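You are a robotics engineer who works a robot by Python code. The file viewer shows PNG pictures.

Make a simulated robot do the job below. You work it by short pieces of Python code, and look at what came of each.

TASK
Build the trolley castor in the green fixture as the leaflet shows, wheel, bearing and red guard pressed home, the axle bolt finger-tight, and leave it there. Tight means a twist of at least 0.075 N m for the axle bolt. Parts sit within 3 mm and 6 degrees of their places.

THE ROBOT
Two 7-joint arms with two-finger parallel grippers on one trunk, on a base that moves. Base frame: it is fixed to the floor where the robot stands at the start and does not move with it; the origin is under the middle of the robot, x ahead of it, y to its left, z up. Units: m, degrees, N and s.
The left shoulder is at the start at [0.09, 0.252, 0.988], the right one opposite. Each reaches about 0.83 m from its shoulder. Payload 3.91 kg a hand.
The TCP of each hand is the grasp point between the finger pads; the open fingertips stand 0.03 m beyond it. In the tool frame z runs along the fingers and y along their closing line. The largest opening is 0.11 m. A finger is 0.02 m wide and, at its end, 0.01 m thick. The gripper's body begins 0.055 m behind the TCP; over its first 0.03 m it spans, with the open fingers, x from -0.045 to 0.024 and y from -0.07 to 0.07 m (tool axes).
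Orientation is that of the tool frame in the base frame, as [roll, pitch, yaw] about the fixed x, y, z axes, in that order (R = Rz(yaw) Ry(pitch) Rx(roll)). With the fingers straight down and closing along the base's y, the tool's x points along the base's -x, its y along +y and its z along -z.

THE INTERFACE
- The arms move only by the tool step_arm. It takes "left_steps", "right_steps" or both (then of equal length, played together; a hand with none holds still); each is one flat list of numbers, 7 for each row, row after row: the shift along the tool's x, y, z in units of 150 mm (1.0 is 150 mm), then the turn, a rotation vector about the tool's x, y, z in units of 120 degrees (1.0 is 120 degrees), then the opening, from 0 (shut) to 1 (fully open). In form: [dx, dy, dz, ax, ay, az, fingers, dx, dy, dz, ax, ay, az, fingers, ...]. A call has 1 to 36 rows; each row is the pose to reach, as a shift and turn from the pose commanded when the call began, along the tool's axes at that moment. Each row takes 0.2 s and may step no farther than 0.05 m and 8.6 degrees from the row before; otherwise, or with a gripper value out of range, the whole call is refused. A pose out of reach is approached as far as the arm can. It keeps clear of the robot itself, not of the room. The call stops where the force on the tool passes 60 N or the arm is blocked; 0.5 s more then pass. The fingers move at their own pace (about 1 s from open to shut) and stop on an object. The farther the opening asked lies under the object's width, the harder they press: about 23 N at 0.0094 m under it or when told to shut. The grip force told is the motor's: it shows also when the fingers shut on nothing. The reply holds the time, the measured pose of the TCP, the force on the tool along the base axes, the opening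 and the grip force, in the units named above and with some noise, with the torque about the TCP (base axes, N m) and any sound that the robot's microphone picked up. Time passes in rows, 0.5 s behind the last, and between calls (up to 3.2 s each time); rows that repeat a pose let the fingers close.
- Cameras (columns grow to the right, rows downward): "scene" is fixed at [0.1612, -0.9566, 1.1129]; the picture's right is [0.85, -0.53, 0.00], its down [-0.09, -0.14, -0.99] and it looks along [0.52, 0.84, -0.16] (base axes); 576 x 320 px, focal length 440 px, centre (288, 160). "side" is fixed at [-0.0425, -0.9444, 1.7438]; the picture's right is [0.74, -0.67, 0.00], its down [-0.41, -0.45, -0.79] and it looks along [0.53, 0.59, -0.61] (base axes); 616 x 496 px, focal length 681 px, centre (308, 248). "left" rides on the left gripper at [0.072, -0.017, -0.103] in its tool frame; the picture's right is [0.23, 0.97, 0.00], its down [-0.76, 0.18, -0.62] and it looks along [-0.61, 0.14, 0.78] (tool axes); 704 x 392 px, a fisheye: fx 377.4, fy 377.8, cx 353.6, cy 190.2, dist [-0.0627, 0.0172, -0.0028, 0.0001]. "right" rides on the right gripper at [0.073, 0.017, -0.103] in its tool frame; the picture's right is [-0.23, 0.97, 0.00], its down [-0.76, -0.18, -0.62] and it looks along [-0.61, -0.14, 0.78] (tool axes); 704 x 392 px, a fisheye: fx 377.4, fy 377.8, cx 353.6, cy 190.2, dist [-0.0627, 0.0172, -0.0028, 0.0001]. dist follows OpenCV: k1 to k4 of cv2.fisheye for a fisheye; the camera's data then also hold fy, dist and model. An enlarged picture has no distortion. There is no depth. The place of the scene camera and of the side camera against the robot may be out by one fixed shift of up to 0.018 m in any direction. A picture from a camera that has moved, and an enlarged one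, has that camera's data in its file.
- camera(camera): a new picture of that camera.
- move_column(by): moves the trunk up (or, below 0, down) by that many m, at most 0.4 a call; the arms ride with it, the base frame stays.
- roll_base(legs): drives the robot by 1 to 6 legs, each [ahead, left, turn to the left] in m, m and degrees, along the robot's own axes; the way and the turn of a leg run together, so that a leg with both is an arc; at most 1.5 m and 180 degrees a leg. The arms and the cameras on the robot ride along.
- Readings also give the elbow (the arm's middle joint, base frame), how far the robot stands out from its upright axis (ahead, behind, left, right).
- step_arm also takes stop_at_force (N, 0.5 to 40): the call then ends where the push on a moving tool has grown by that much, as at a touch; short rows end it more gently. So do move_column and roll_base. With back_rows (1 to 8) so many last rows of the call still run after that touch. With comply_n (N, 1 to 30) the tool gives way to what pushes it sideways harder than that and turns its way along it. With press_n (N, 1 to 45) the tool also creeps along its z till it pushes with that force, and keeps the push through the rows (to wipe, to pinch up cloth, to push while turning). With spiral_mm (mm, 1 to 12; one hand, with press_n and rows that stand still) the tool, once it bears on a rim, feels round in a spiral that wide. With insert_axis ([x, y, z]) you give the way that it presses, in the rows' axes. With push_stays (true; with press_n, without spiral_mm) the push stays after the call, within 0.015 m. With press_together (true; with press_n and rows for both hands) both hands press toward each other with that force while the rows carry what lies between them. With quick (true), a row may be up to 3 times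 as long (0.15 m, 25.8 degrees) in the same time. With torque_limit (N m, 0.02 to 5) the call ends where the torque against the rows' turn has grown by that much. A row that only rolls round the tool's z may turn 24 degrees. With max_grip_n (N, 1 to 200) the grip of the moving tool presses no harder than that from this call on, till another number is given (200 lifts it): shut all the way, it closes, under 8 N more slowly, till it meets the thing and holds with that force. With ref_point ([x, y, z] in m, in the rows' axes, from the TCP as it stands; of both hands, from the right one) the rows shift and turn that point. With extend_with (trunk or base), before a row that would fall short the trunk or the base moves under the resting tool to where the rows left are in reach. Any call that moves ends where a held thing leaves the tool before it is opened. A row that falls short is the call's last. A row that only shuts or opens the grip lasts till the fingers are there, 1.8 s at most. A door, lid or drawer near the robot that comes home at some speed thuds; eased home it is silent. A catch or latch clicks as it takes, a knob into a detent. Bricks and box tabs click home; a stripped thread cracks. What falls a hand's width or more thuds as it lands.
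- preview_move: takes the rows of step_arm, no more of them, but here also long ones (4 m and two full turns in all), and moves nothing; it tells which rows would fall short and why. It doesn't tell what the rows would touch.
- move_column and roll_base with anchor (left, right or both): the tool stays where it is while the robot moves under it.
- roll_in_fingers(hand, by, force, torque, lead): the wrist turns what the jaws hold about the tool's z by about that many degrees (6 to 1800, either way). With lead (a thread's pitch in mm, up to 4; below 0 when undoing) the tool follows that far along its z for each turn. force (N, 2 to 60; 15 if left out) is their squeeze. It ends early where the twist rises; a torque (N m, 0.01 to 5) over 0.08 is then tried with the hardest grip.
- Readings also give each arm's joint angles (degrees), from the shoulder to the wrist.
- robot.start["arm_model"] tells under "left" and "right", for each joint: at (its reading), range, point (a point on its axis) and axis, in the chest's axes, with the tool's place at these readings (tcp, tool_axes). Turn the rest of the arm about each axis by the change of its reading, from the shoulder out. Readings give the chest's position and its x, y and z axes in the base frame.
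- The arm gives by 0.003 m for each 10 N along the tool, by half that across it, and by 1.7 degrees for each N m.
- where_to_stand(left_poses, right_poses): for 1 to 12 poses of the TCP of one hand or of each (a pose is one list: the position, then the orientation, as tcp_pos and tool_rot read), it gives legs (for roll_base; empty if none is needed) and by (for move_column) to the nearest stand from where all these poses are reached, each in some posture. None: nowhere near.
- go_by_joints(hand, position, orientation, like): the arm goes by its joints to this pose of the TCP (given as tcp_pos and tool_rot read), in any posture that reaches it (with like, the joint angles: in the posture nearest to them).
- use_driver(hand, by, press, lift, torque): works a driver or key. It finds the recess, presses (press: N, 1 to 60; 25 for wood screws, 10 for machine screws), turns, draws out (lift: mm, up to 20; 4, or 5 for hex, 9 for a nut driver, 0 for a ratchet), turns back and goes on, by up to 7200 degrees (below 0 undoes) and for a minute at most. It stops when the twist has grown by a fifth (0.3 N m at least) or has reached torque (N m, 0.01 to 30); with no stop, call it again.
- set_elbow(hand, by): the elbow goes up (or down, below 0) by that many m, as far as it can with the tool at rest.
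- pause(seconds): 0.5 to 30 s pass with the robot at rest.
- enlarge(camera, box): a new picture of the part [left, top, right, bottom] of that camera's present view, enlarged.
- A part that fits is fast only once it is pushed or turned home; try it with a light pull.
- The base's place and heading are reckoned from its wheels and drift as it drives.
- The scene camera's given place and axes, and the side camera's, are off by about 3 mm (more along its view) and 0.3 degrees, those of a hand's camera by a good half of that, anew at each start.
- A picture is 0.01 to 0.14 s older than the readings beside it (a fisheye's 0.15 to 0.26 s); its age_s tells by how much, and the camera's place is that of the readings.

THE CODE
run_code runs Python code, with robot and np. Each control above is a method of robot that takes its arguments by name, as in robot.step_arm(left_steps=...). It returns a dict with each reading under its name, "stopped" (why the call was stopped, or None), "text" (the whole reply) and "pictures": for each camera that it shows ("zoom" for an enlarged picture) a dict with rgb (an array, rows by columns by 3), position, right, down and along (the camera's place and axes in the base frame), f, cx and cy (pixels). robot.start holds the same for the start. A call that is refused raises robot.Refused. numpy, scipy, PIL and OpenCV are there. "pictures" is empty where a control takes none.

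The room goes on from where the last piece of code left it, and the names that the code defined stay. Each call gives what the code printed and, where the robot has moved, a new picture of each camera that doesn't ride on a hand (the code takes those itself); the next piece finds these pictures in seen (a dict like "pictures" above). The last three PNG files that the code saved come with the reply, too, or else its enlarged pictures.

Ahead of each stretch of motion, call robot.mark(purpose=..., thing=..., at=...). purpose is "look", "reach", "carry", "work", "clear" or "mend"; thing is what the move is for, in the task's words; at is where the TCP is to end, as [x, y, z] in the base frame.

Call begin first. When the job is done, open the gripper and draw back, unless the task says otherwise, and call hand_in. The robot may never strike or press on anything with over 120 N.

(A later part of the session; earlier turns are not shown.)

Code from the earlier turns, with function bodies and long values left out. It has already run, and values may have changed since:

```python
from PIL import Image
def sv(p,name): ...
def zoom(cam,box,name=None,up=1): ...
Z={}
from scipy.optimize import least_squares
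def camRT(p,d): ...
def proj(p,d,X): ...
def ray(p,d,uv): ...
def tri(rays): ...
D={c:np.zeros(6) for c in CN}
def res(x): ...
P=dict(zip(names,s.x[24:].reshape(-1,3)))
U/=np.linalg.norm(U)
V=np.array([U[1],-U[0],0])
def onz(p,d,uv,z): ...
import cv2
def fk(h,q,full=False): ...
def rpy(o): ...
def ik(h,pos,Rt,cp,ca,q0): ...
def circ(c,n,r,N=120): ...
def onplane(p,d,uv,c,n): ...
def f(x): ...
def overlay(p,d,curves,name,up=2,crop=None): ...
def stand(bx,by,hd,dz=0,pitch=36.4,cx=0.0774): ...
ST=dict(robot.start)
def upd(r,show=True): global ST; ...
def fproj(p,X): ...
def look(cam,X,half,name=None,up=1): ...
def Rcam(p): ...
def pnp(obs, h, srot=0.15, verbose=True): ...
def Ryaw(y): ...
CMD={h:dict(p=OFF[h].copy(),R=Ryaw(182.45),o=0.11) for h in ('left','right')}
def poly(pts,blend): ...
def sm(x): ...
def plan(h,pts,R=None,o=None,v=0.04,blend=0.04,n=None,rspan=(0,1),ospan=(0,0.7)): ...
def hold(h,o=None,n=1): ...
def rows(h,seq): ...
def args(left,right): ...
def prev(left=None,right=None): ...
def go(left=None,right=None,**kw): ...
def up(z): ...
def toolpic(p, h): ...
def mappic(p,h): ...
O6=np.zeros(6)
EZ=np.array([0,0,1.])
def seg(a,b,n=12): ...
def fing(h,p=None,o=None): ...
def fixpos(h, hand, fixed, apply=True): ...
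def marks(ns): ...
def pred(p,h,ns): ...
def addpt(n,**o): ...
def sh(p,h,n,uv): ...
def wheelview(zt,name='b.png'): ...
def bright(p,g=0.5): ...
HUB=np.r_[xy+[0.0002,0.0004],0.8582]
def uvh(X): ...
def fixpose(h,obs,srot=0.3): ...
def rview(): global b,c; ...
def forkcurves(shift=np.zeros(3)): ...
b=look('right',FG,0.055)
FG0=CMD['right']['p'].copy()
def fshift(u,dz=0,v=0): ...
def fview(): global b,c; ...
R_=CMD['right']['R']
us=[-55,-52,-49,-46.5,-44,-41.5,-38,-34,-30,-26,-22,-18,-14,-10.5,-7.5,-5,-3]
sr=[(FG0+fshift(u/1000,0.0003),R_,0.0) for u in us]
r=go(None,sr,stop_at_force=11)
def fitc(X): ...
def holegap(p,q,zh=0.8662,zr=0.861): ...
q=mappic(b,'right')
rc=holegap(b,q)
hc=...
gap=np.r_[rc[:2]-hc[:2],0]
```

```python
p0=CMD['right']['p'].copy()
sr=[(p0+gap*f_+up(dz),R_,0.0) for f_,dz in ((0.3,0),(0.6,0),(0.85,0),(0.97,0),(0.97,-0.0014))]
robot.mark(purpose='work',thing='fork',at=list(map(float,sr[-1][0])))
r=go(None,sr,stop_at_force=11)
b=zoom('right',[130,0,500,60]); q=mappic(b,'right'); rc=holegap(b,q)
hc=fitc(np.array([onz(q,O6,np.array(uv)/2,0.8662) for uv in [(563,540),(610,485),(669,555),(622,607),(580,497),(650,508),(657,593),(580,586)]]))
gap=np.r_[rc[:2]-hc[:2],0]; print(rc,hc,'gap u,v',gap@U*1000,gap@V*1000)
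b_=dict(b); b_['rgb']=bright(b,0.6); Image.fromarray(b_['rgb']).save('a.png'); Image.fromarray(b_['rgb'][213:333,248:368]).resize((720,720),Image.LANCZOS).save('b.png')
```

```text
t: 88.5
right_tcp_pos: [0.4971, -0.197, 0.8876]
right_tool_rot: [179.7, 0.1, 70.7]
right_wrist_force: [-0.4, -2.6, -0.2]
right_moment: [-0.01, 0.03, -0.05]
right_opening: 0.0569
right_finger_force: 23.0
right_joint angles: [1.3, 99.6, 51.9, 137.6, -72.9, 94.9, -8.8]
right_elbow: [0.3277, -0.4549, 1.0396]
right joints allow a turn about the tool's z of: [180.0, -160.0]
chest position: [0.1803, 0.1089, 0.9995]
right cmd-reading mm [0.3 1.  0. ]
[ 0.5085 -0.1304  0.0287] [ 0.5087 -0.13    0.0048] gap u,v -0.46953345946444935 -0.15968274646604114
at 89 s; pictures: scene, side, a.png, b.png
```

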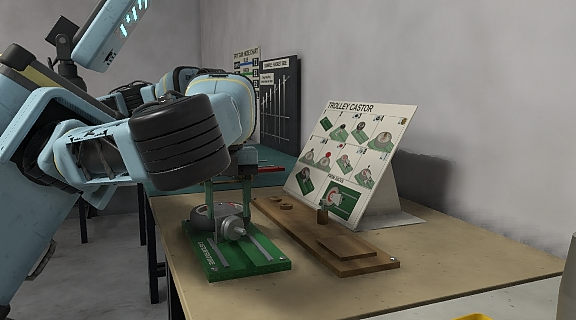

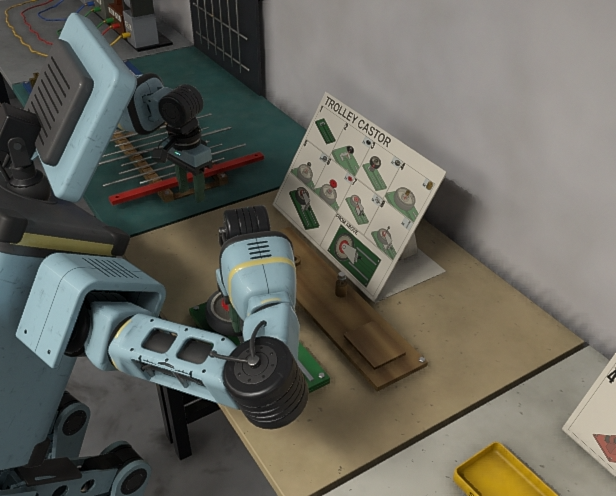

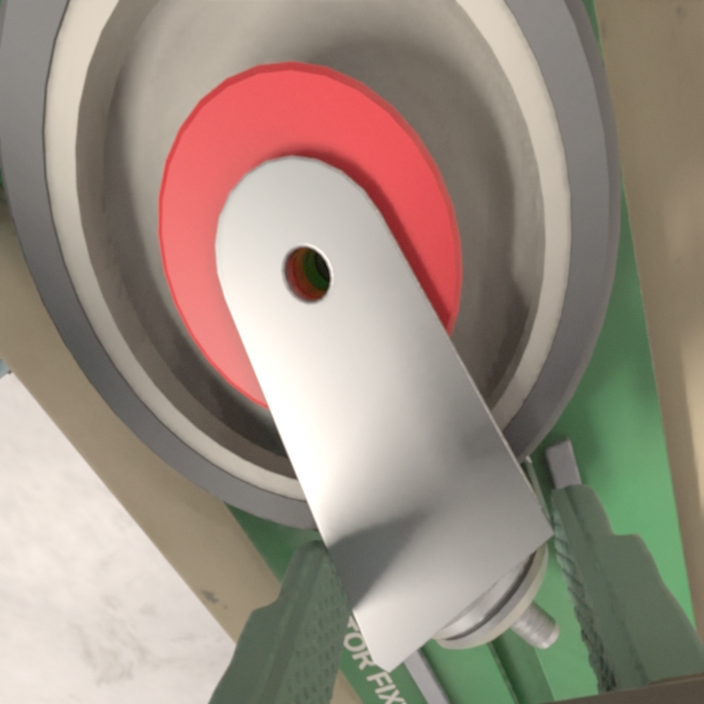

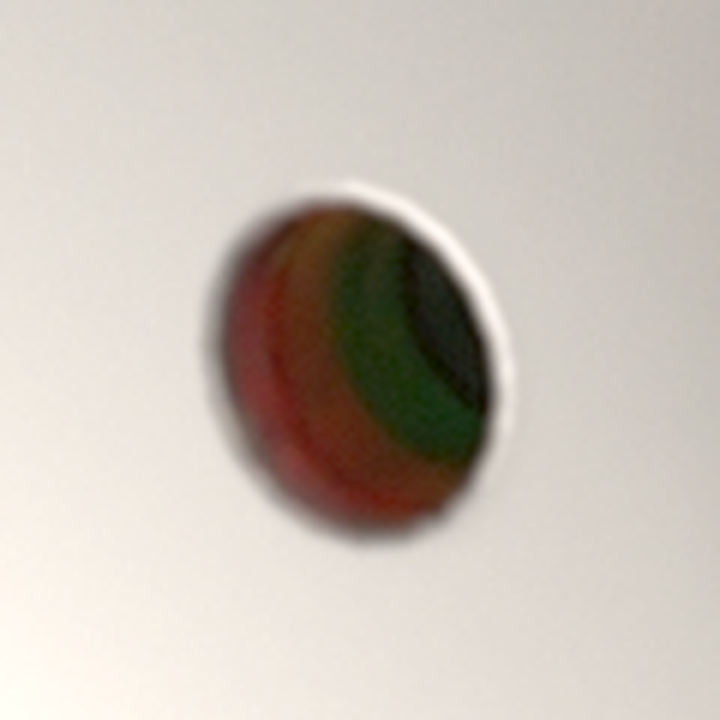

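```python
BT=P['bolt']
hx=np.array([onz(Z['s1'],D['side'],np.array(uv)/2,0.866) for uv in [(1152,680),(1160,650),(1200,639),(1190,697),(1230,686)]])
ang=np.degrees(np.arctan2(hx[:,1]-BT[1],hx[:,0]-BT[0])); print(ang%60,np.linalg.norm(hx-BT,axis=1))
hx2=np.array([onz(Z['r5'],D['right2'],np.array(uv)/2,0.866) for uv in [(315,1304),(351,1289),(384,1306),(381,1338),(345,1354),(311,1337)]]); m_=hx2.mean(0)
ang2=np.degrees(np.arctan2(hx2[:,1]-m_[1],hx2[:,0]-m_[0])); print(ang2%60)
va=np.degrees(np.angle(np.exp(1j*np.radians(np.r_[ang,ang2]*6)).mean()))/6
# tool x must point at a corner of the head
BYAW=min([va+60*k for k in range(6)],key=lambda y:abs(y-115)); print(va,BYAW)
p0=CMD['right']['p'].copy()
robot.mark(purpose='clear',thing='fork',at=list(map(float,p0)))
r=go(None,[(p0-U*0.0003,R_,0.068)])
tg=BT+up(0.042)
sr=plan('right',[np.r_[p0[:2],0.94],np.r_[BT[:2],0.94],tg],R=Ryaw(BYAW),o=0.028,blend=[0.025,0.025],rspan=(0.2,0.9),ospan=(0.35,0.8),v=0.036)
t=robot.preview_move(**args(None,sr))['text']; print(len(sr),t)
def hexa(cn,yaw,r=0.0075): 
    v=[cn+r*np.array([np.cos(np.radians(yaw+60*k)),np.sin(np.radians(yaw+60*k)),0]) for k in range(7)]; return np.vstack([seg(v[k],v[k+1],5) for k in range(6)])
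if t.startswith('every row'):
    robot.mark(purpose='reach',thing='axle bolt',at=list(map(float,tg)))
    r=go(None,sr)
    cs=[hexa(BT,BYAW),circ(BT-up(0.008),EZ,0.0085,30),circ(BT-up(0.022),EZ,0.004,16)]
    b=look('right',BT,0.03); overlay(mappic(b,'right'),O6,cs,'a.png'); pred(b,'right',['bolt'])
    c=look('scene',BT-up(0.004),0.028); overlay(c,D['scene'],fing('right')+cs,'b.png')
    cw=look('scene',HUB-U*0.03-up(0.012),0.045); overlay(cw,D['scene'],forkcurves(fshift(0)),'c.png')
```

```text
[41.4173 37.2618 38.1502 40.4849 38.8873] [0.0076 0.0071 0.0075 0.0074 0.0073]
[48.0074 49.8793 47.7236 49.6501 50.4016 47.2884]
-15.479308962357456 104.52069103764255
t: 89.8
right_tcp_pos: [0.4979, -0.1968, 0.8868]
right_tool_rot: [179.8, 0.1, 70.9]
right_wrist_force: [0.2, -0.4, 0.4]
right_moment: [0.03, 0.02, -0.02]
right_opening: 0.0678
right_finger_force: 0.1
right_joint angles: [1.1, 99.8, 51.7, 137.5, -73.0, 94.7, -8.9]
right_elbow: [0.3297, -0.457, 1.0418]
right joints allow a turn about the tool's z of: [180.0, -160.0]
chest position: [0.1803, 0.1092, 0.9995]
right cmd-reading mm [-0.6  0.5  0.8]
12 every row is in reach
t: 92.7
right_tcp_pos: [0.7103, -0.2114, 0.9069]
right_tool_rot: [-180.0, 0.0, 104.7]
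right_wrist_force: [0.8, -0.3, -0.3]
right_moment: [0.01, -0.03, -0.01]
right_opening: 0.0282
right_finger_force: 0.1
right_joint angles: [-16.9, 127.1, 54.9, 88.5, -68.7, 86.4, -69.5]
right_elbow: [0.4429, -0.3649, 1.1033]
right joints allow a turn about the tool's z of: [250.0, -100.0]
chest position: [0.1813, 0.1087, 0.9997]
right cmd-reading mm [1.8 0.5 1.1]
{'bolt': (683, 739)}
at 93 s; pictures: scene, side, a.png, b.png, c.png
```

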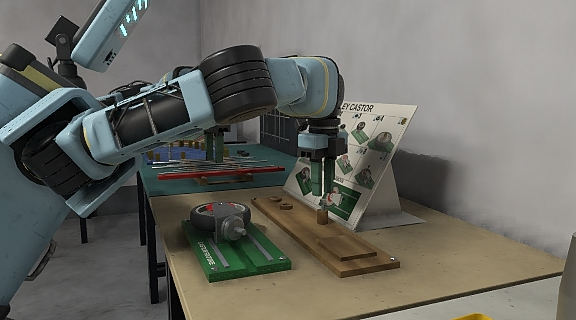

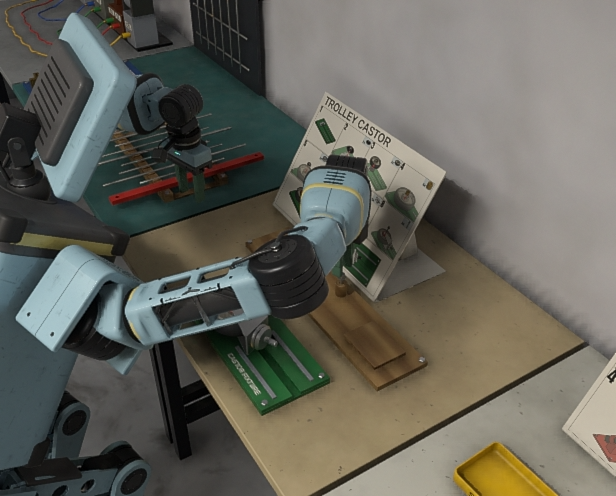

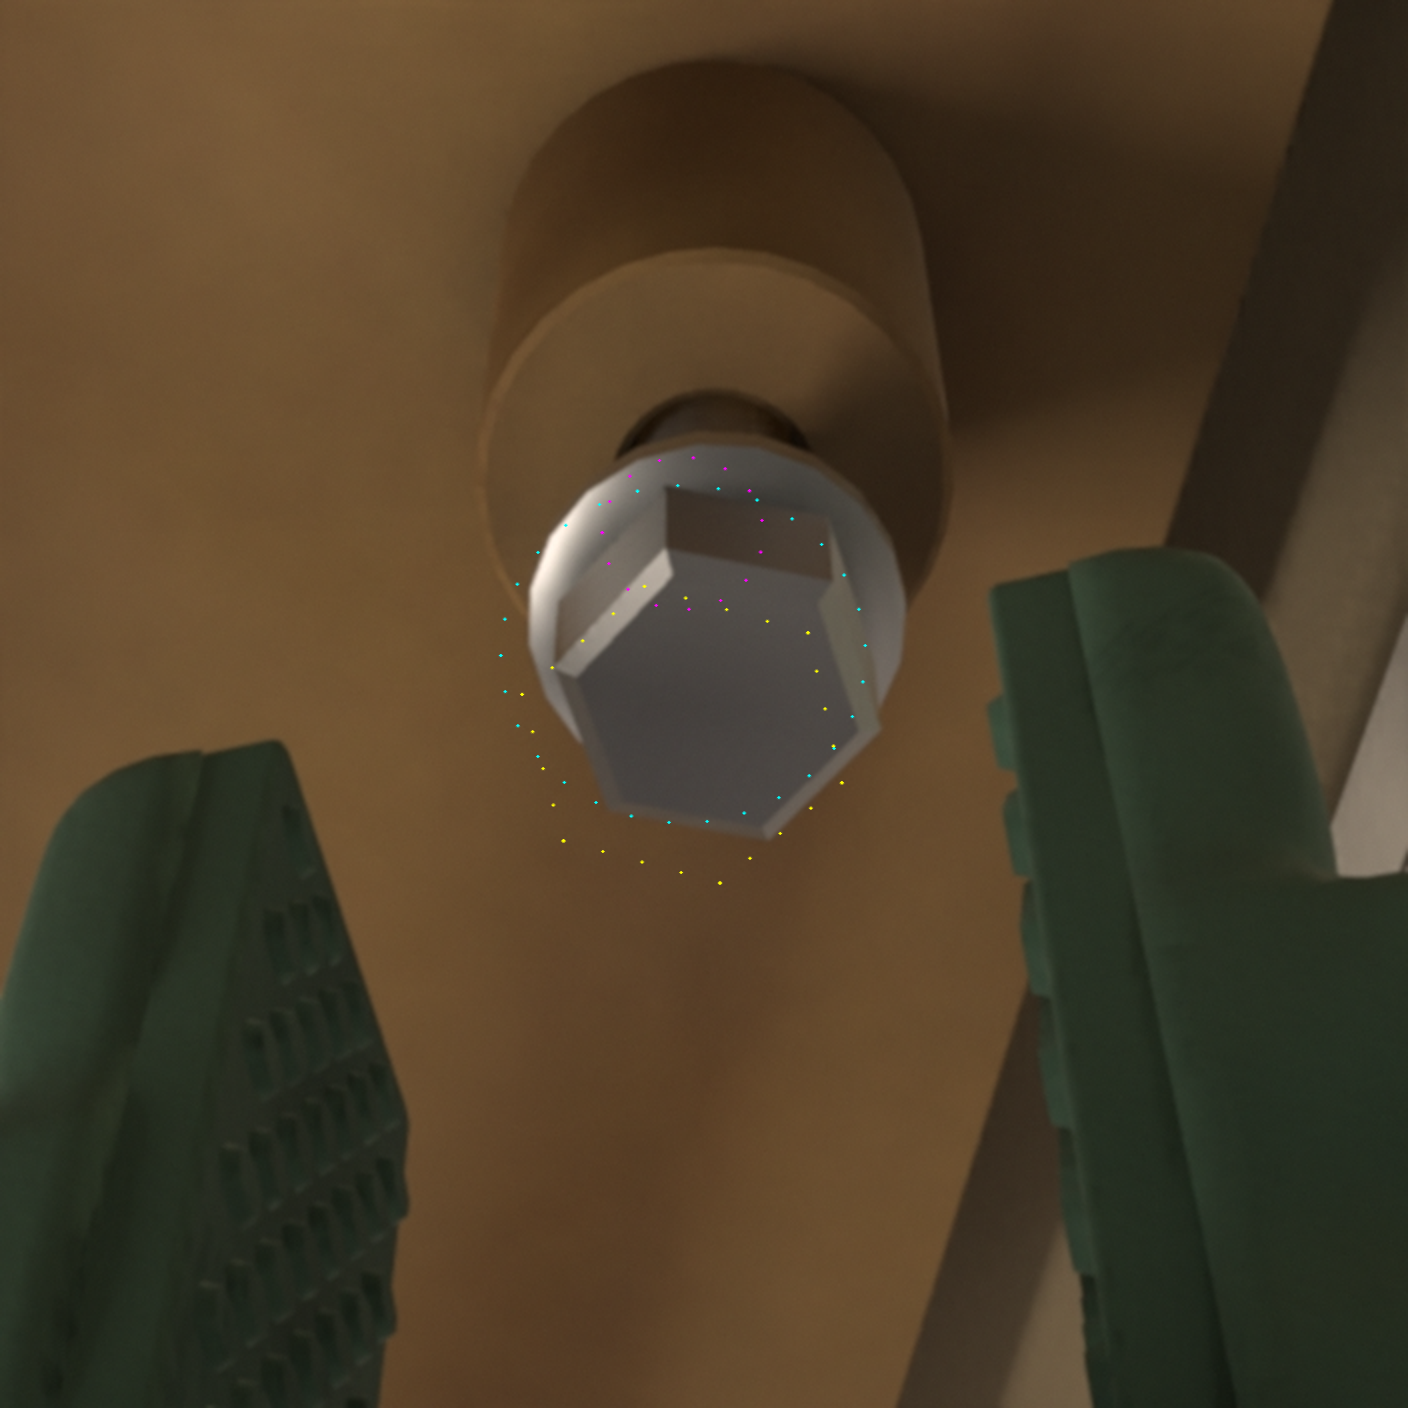

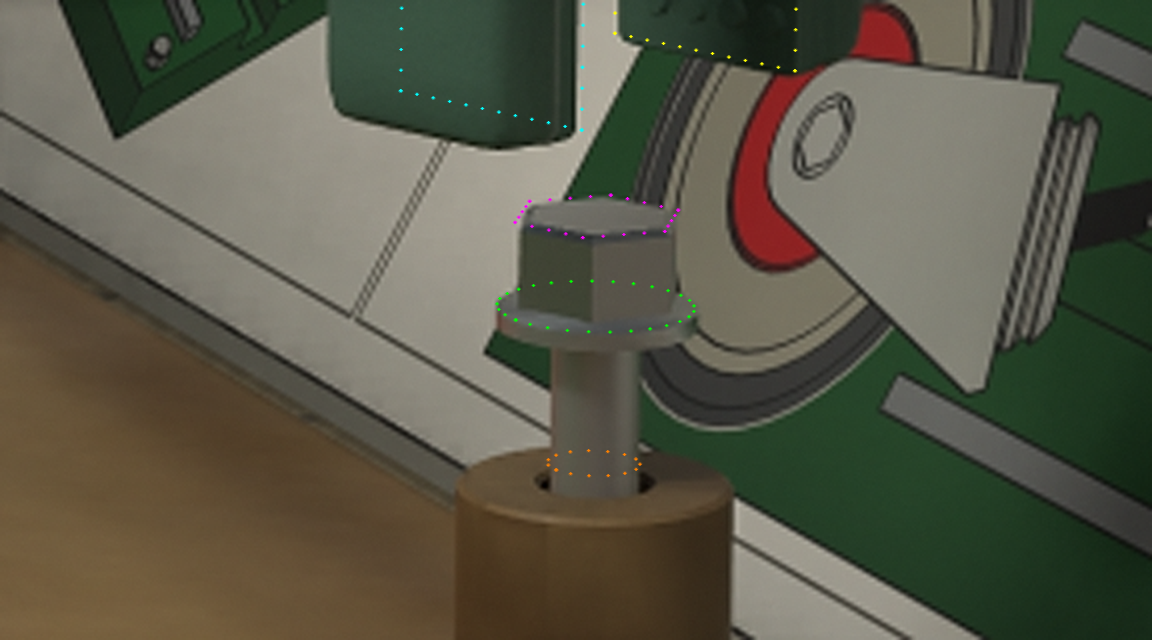

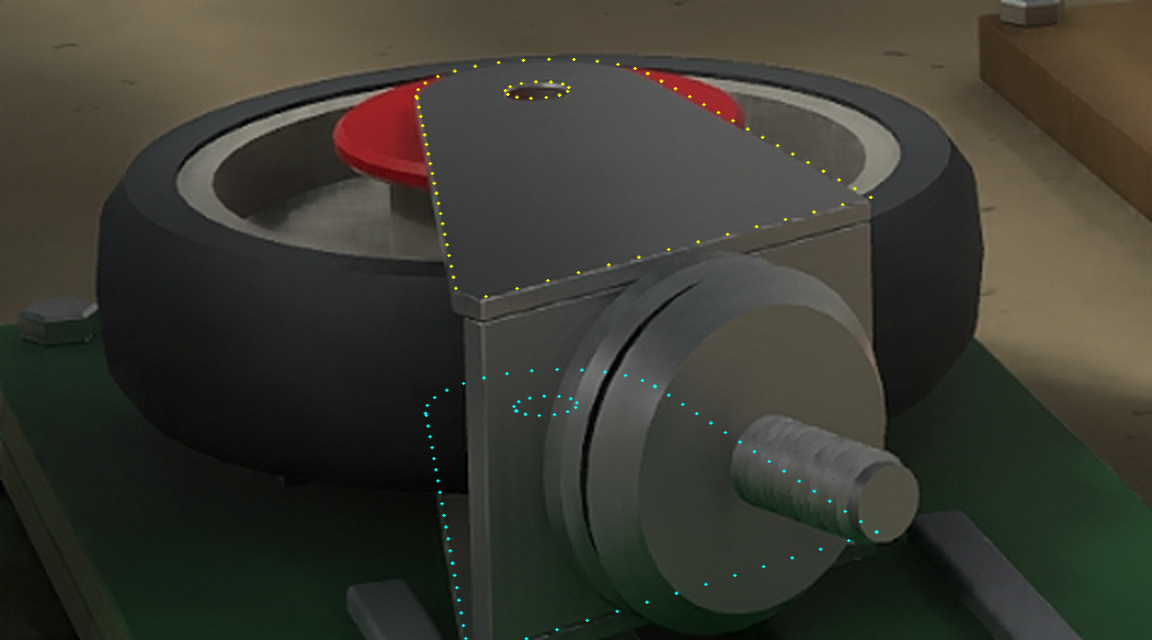

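```python
dp=fixpos('right',[(b,BT,(36,-36))],[(c,(-2,2))],apply=False); CMD['right']['p']=CMD['right']['p']+dp*[0.85,0.85,0.5]
tg=BT+up(0.03-0.0066)
robot.mark(purpose='reach',thing='axle bolt',at=list(map(float,tg)))
BYAW2=BYAW+2.5
sr=plan('right',[tg],R=Ryaw(BYAW2),v=0.010); sr+=[(tg,sr[-1][1],0.0)]
r=go(None,sr)
cs=[hexa(BT,BYAW2),circ(BT-up(0.008),EZ,0.0085,30),circ(BT-up(0.022),EZ,0.004,16)]
b=look('right',BT,0.03); overlay(mappic(b,'right'),O6,cs,'a.png',2,[200,0,1250,1100]); pred(b,'right',['bolt'])
c=look('scene',BT-up(0.008),0.028); overlay(c,D['scene'],fing('right')+cs,'b.png');
```

```text
right actual-believed mm [-1.5 -1.6  0.3] res [-0.5 -0.4 -1.1  0.3]
t: 94.1
right_tcp_pos: [0.7113, -0.2093, 0.8884]
right_tool_rot: [-179.9, -0.1, 107.1]
right_wrist_force: [-0.1, 0.3, -0.6]
right_moment: [0.01, 0.0, 0.01]
right_opening: 0.0135
right_finger_force: 23.3
right_joint angles: [-18.6, 127.1, 54.2, 89.2, -69.5, 84.1, -71.5]
right_elbow: [0.4501, -0.3641, 1.0986]
right joints allow a turn about the tool's z of: [260.0, -100.0]
chest position: [0.1813, 0.1087, 0.9997]
right cmd-reading mm [ 0.8 -1.6  1. ]
{'bolt': (739, 680)}
at 94 s; pictures: scene, side, a.png, b.png
```

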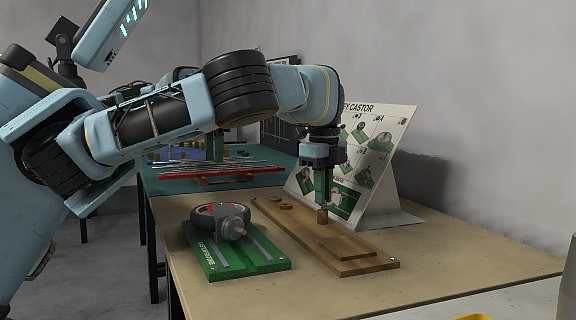

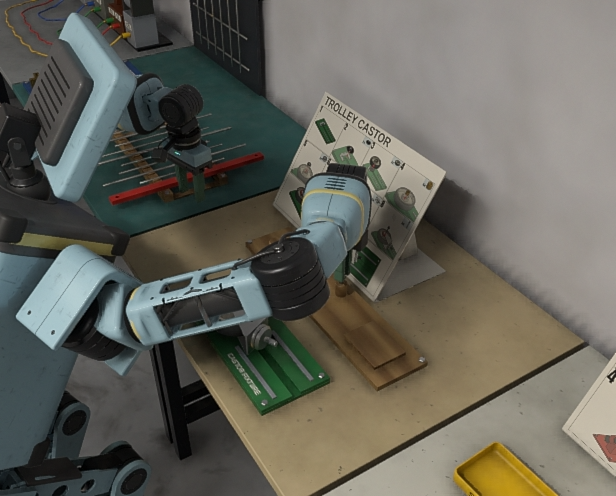

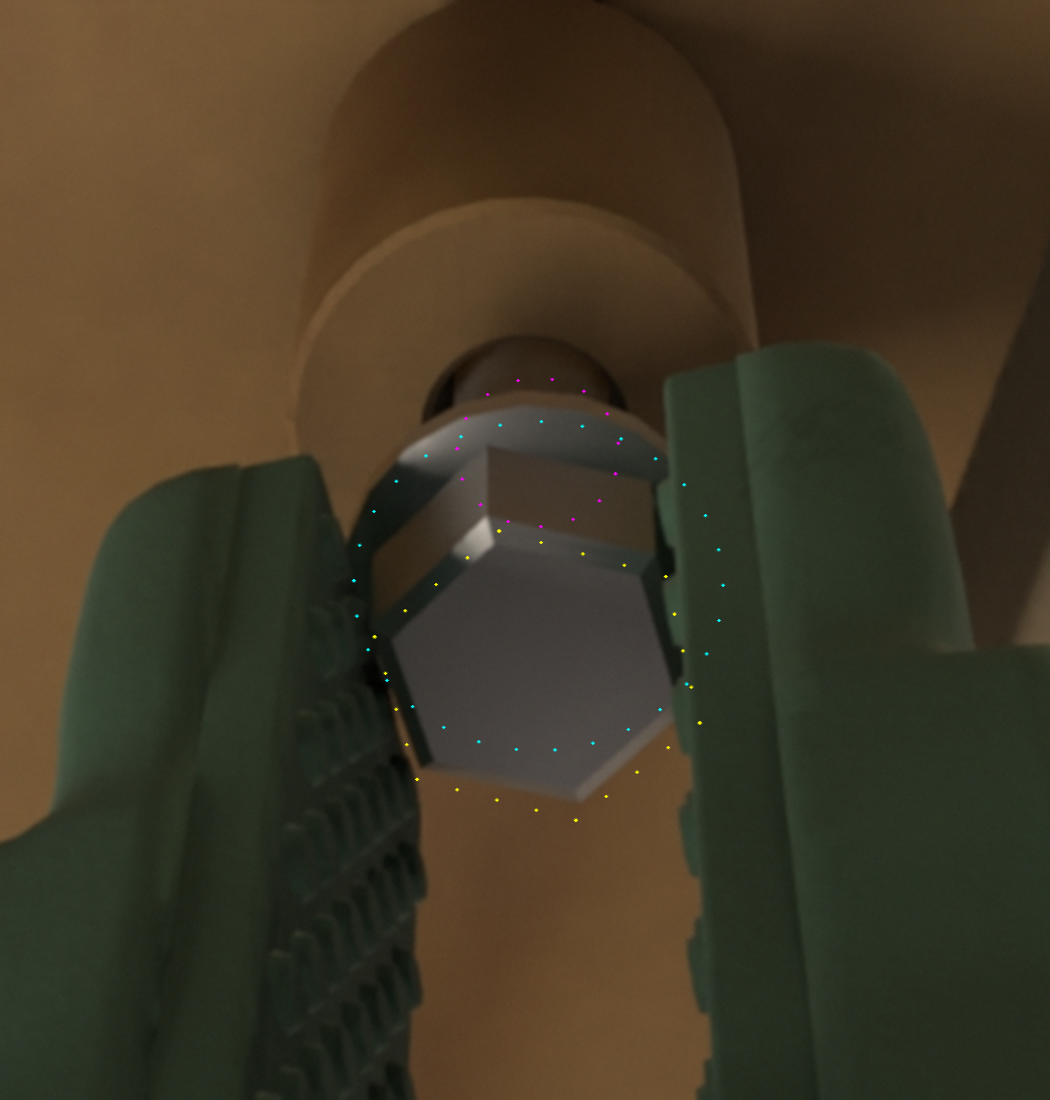

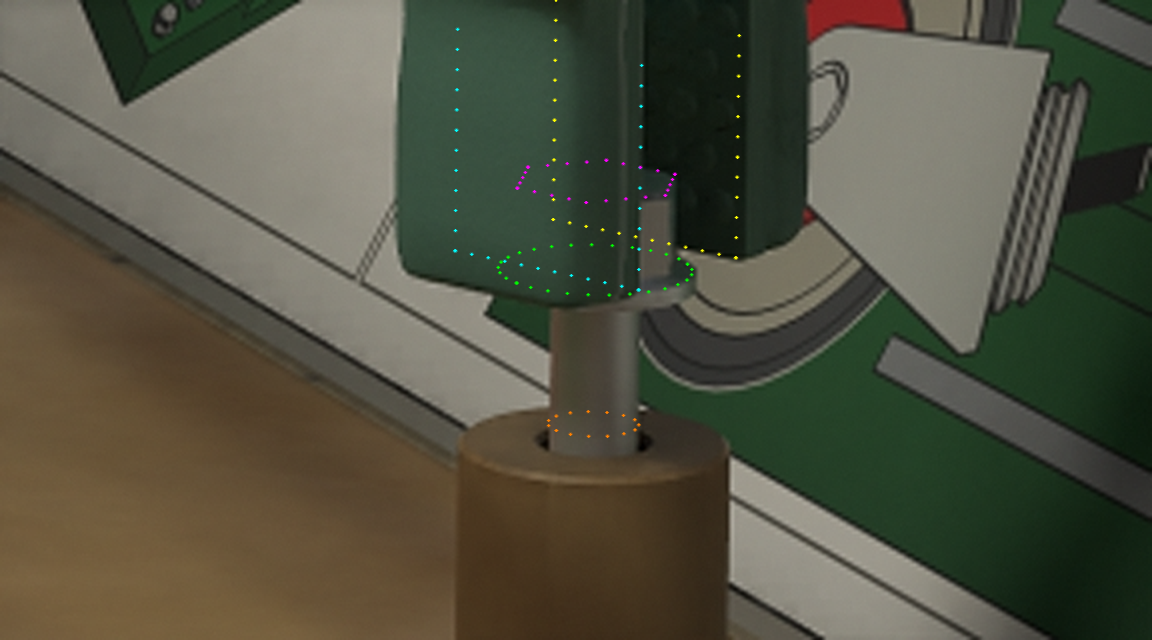

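```python
HOLE=np.r_[HUB[:2]+[0.0002,0.0003],0.8662]
tg=np.r_[HOLE[:2]+[0.0005,-0.0005],0.961]
sr=plan('right',[np.r_[BT[:2],0.985],np.r_[tg[:2],0.985],tg],blend=[0.04,0.02],v=0.032)
t=robot.preview_move(**args(None,sr))['text']; print(len(sr),t)
def boltview(L=0.065):
    global b,c
    ht=CMD['right']['p']-up(0.0234)
    cs=[circ(HOLE,EZ,0.0048,20),circ(np.r_[HUB[:2],0.861],EZ,0.0288,60),circ(ht-up(0.008),EZ,0.0085,24),circ(ht-up(L),EZ,0.0038,14),seg(ht-up(0.01),ht-up(L),12)]
    b=look('right',HOLE+up(0.02),0.035); overlay(mappic(b,'right'),O6,cs,'a.png')
    c=look('scene',(HOLE+ht)/2,0.04); overlay(c,D['scene'],cs+fing('right'),'b.png')
if t.startswith('every row'):
    robot.mark(purpose='carry',thing='axle bolt',at=list(map(float,tg)))
    r=go(None,sr); boltview()
```

```text
15 every row is in reach
t: 97.4
right_tcp_pos: [0.5083, -0.1305, 0.9605]
right_tool_rot: [-179.9, -0.1, 107.1]
right_wrist_force: [0.1, 0.7, -0.1]
right_moment: [0.0, 0.04, 0.01]
right_opening: 0.0135
right_finger_force: 22.7
right_joint angles: [1.6, 117.1, 61.2, 130.5, -58.5, 92.0, -38.2]
right_elbow: [0.3732, -0.4083, 1.1255]
right joints allow a turn about the tool's z of: [230.0, -140.0]
chest position: [0.1813, 0.1087, 0.9995]
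right cmd-reading mm [ 0.3 -1.4  0.5]
at 97 s; pictures: scene, side, a.png, b.png
```

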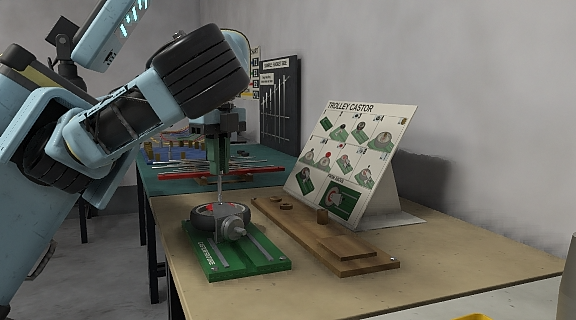

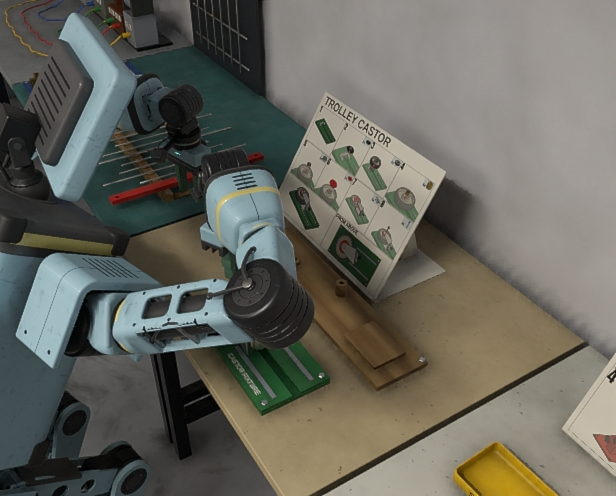

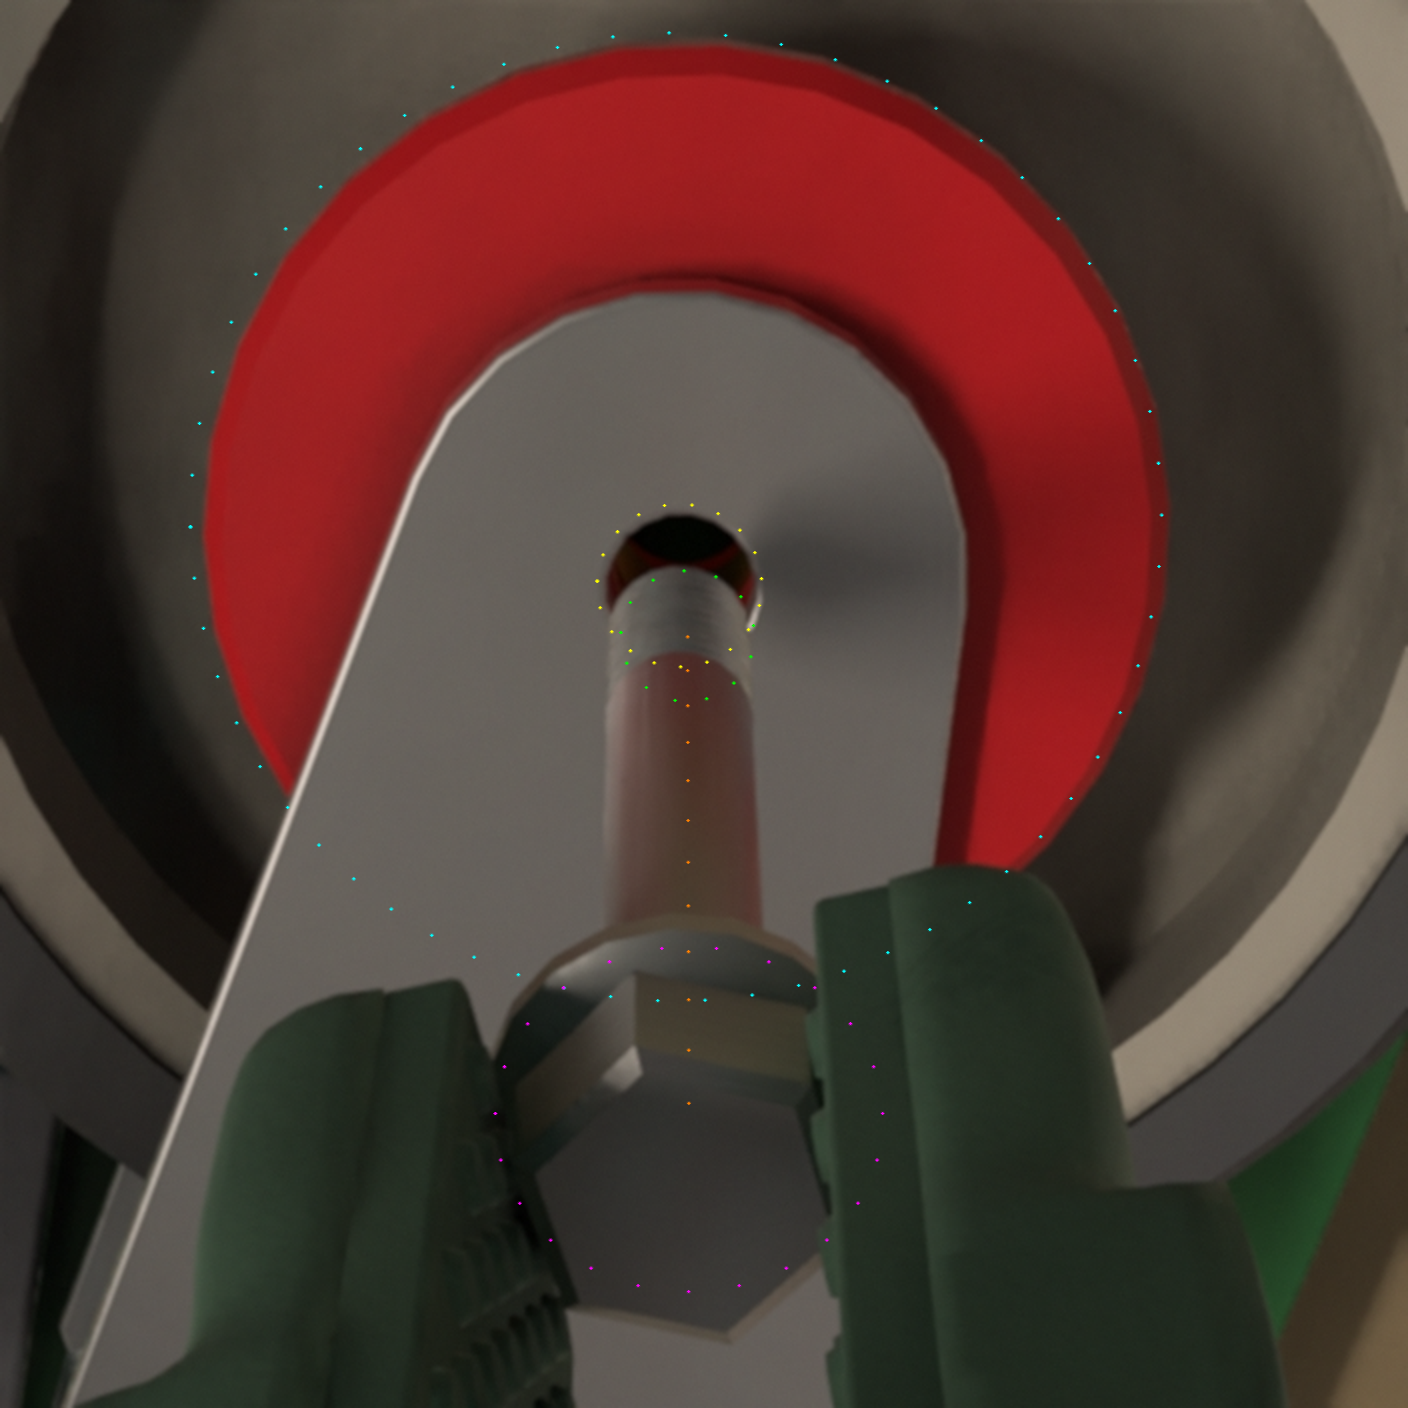

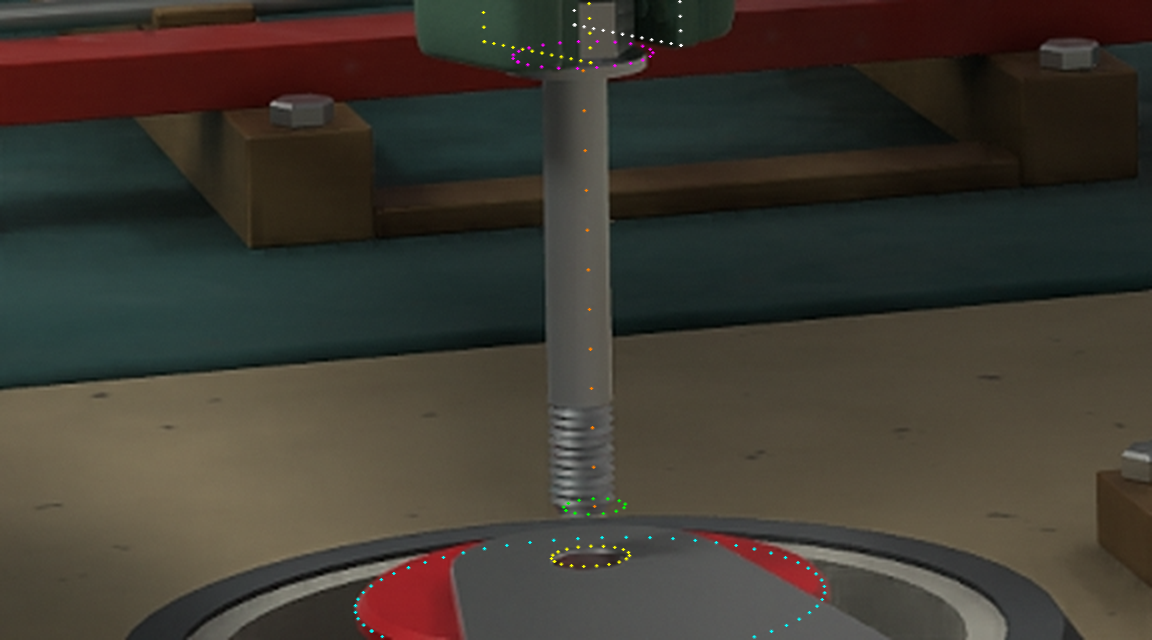

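```python
h2=CMD['right']['p'][:2]+[0.0002,-0.0003]; R_=CMD['right']['R']; z_read0=ST['right_tcp_pos'][2]
zs=[958.5,956,954,952,949.5,946,942.5,939.5,937,934,930,926,923,920.5,917.5,914,911,908.5,906.5,905,903.5]
robot.mark(purpose='carry',thing='axle bolt',at=[float(h2[0]),float(h2[1]),0.904])
r=go(None,[(np.r_[h2,z/1000],R_,0.0) for z in zs],stop_at_force=6)
if r['stopped']: CMD['right']['p']=np.r_[h2,r['right_tcp_pos'][2]+0.0007]
boltview(0.0657)
```

```text
t: 101.8
right_tcp_pos: [0.5076, -0.1317, 0.9024]
right_tool_rot: [180.0, -0.1, 107.1]
right_wrist_force: [-0.3, 0.1, 2.0]
right_moment: [0.0, 0.03, -0.03]
right_opening: 0.0135
right_finger_force: 22.7
right_joint angles: [-3.1, 115.5, 56.1, 135.2, -66.8, 85.6, -36.5]
right_elbow: [0.3804, -0.4112, 1.1045]
right joints allow a turn about the tool's z of: [230.0, -140.0]
chest position: [0.1811, 0.1086, 0.9996]
right cmd-reading mm [ 1.2 -0.5  1.1]
at 102 s; pictures: scene, side, a.png, b.png
```

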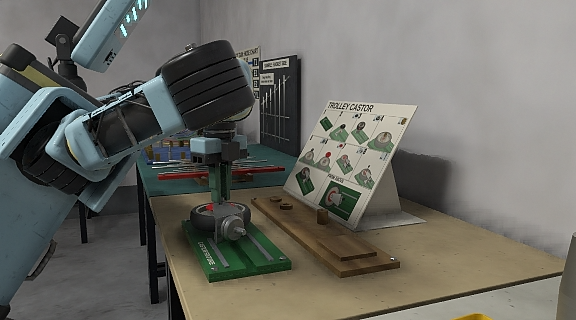

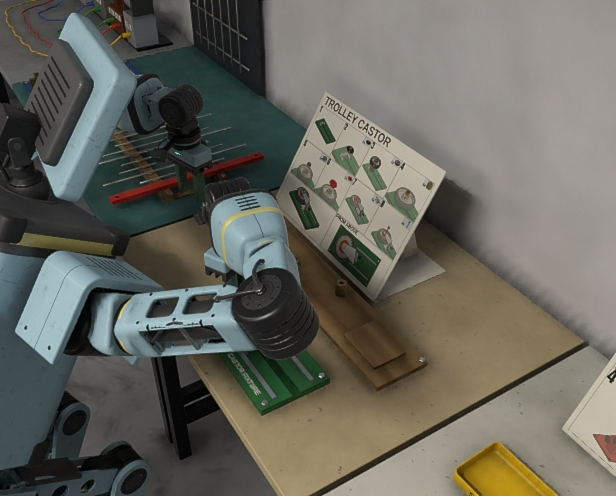

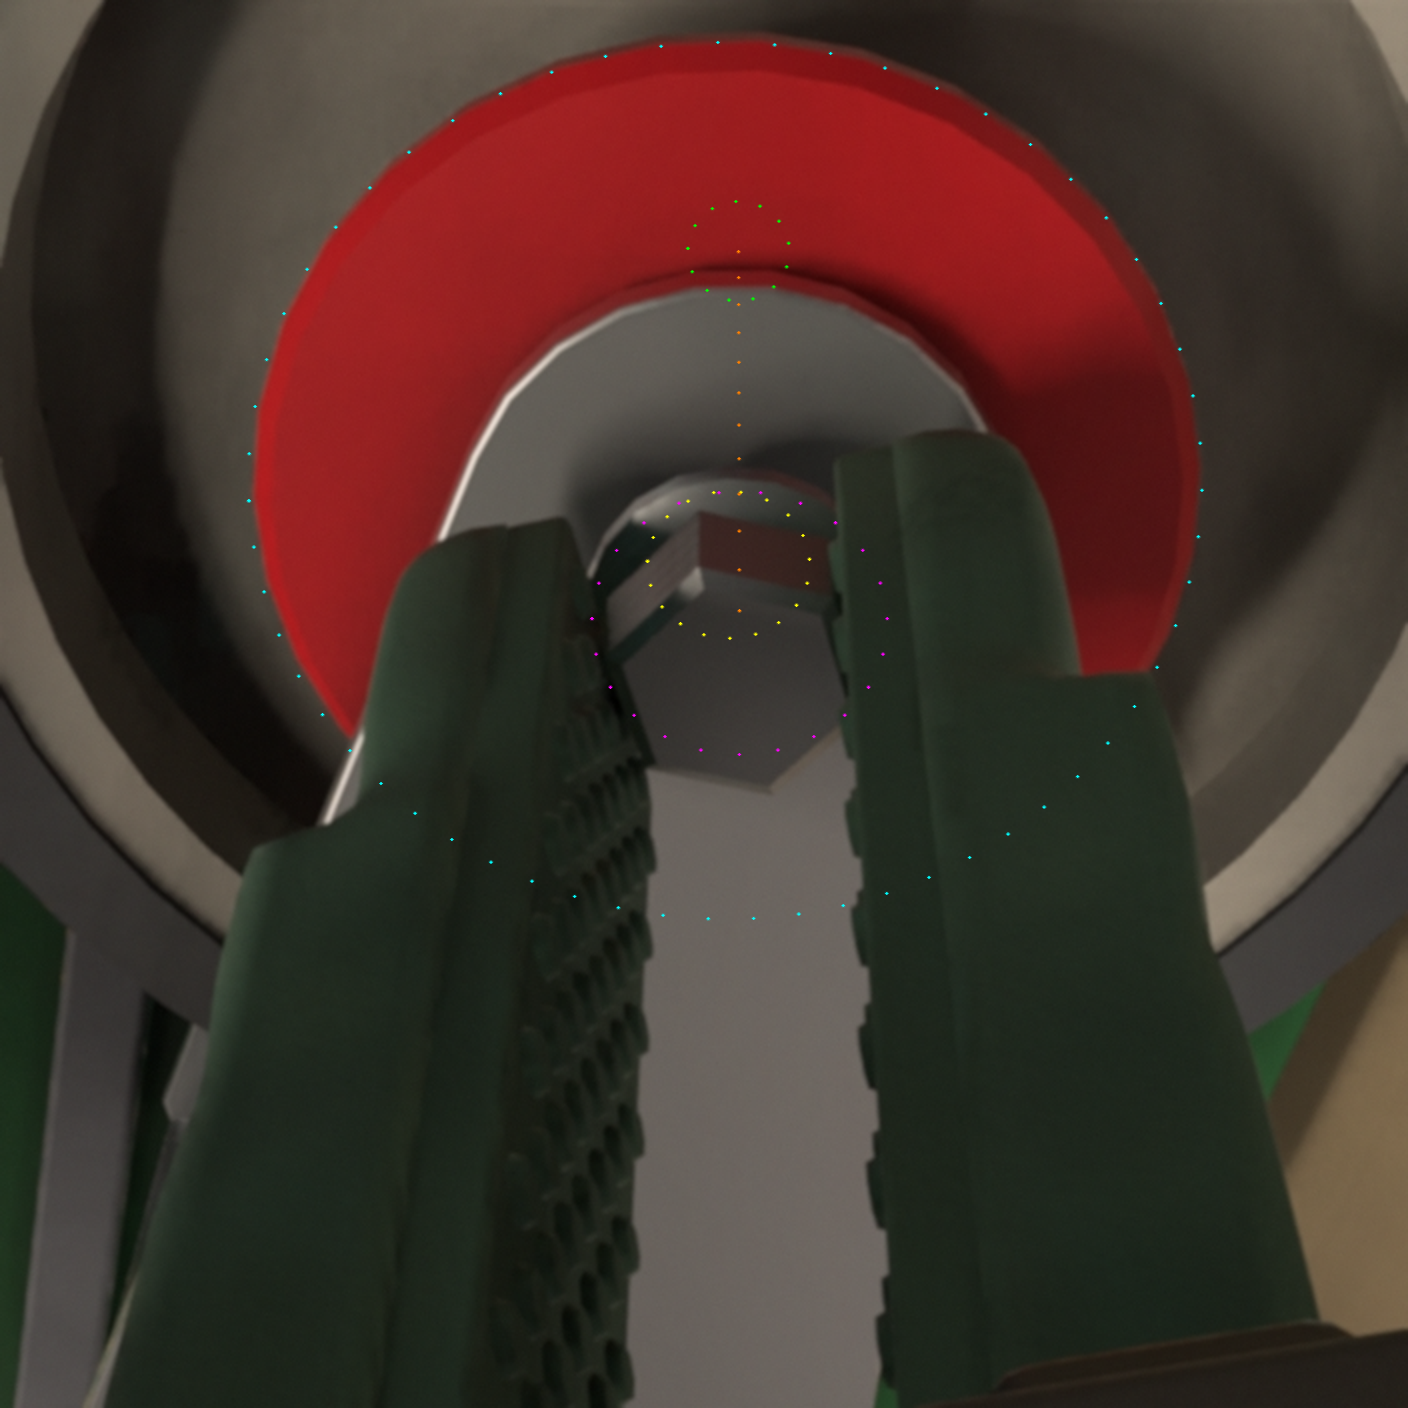

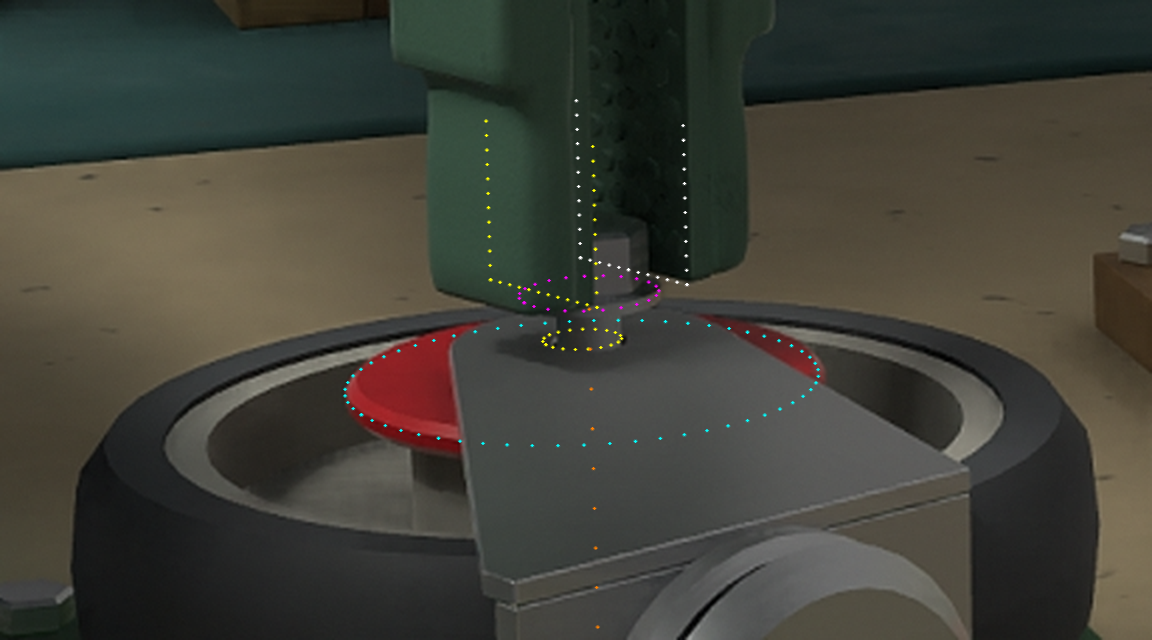

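```python
robot.mark(purpose='work',thing='axle bolt',at=[float(h2[0]),float(h2[1]),0.899])
r=upd(robot.roll_in_fingers(hand='right',by=1800,lead=1.25,torque=0.12))
c=look('scene',HOLE+up(0.004),0.022); overlay(c,D['scene'],[circ(HOLE,EZ,0.0085,24)],'b.png')
b=look('right',HOLE,0.05,'a.png',1)
```

```text
t: 159.0
left_tcp_pos: [0.6224, 0.1811, 0.9286]
left_tool_rot: [-179.8, 0.1, -175.2]
left_wrist_force: [-0.7, 0.0, 1.2]
left_mean force: [-0.32, 0.36, -0.28]
left_moment: [0.0, -0.02, 0.0]
left_opening: 0.0466
left_finger_force: 0.1
left_joint angles: [138.9, 13.8, -83.9, 86.5, 101.8, -99.6, 72.2]
left_elbow: [0.4819, 0.4512, 1.0629]
right_tcp_pos: [0.5067, -0.1304, 0.8979]
right_tool_rot: [-179.3, -0.9, -44.1]
right_wrist_force: [0.4, -0.6, 0.1]
right_mean force: [-0.29, 0.16, -0.02]
right_moment: [0.0, -0.02, 0.04]
right_opening: 0.0233
right_finger_force: 0.1
right_joint angles: [23.6, 135.3, 20.8, 136.5, -56.2, 61.0, 102.8]
right_elbow: [0.3387, -0.355, 1.2191]
trunk travel left (down, up): [-0.246, 0.268]
robot x, y, heading: [0.1059, 0.0988, 7.1]
stands out: [0.568, 0.322, 0.367, 0.556]
chest position: [0.1813, 0.1087, 0.9995]
chest axes: [[0.7988, 0.0979, -0.5935], [-0.1216, 0.9926, 0.0], [0.5891, 0.0722, 0.8048]]
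fingers rolled: 1435.0
strokes: 10
stopped: the twist at the wrist rose to the torque asked for
at 159 s; pictures: scene, side, b.png, a.png
```

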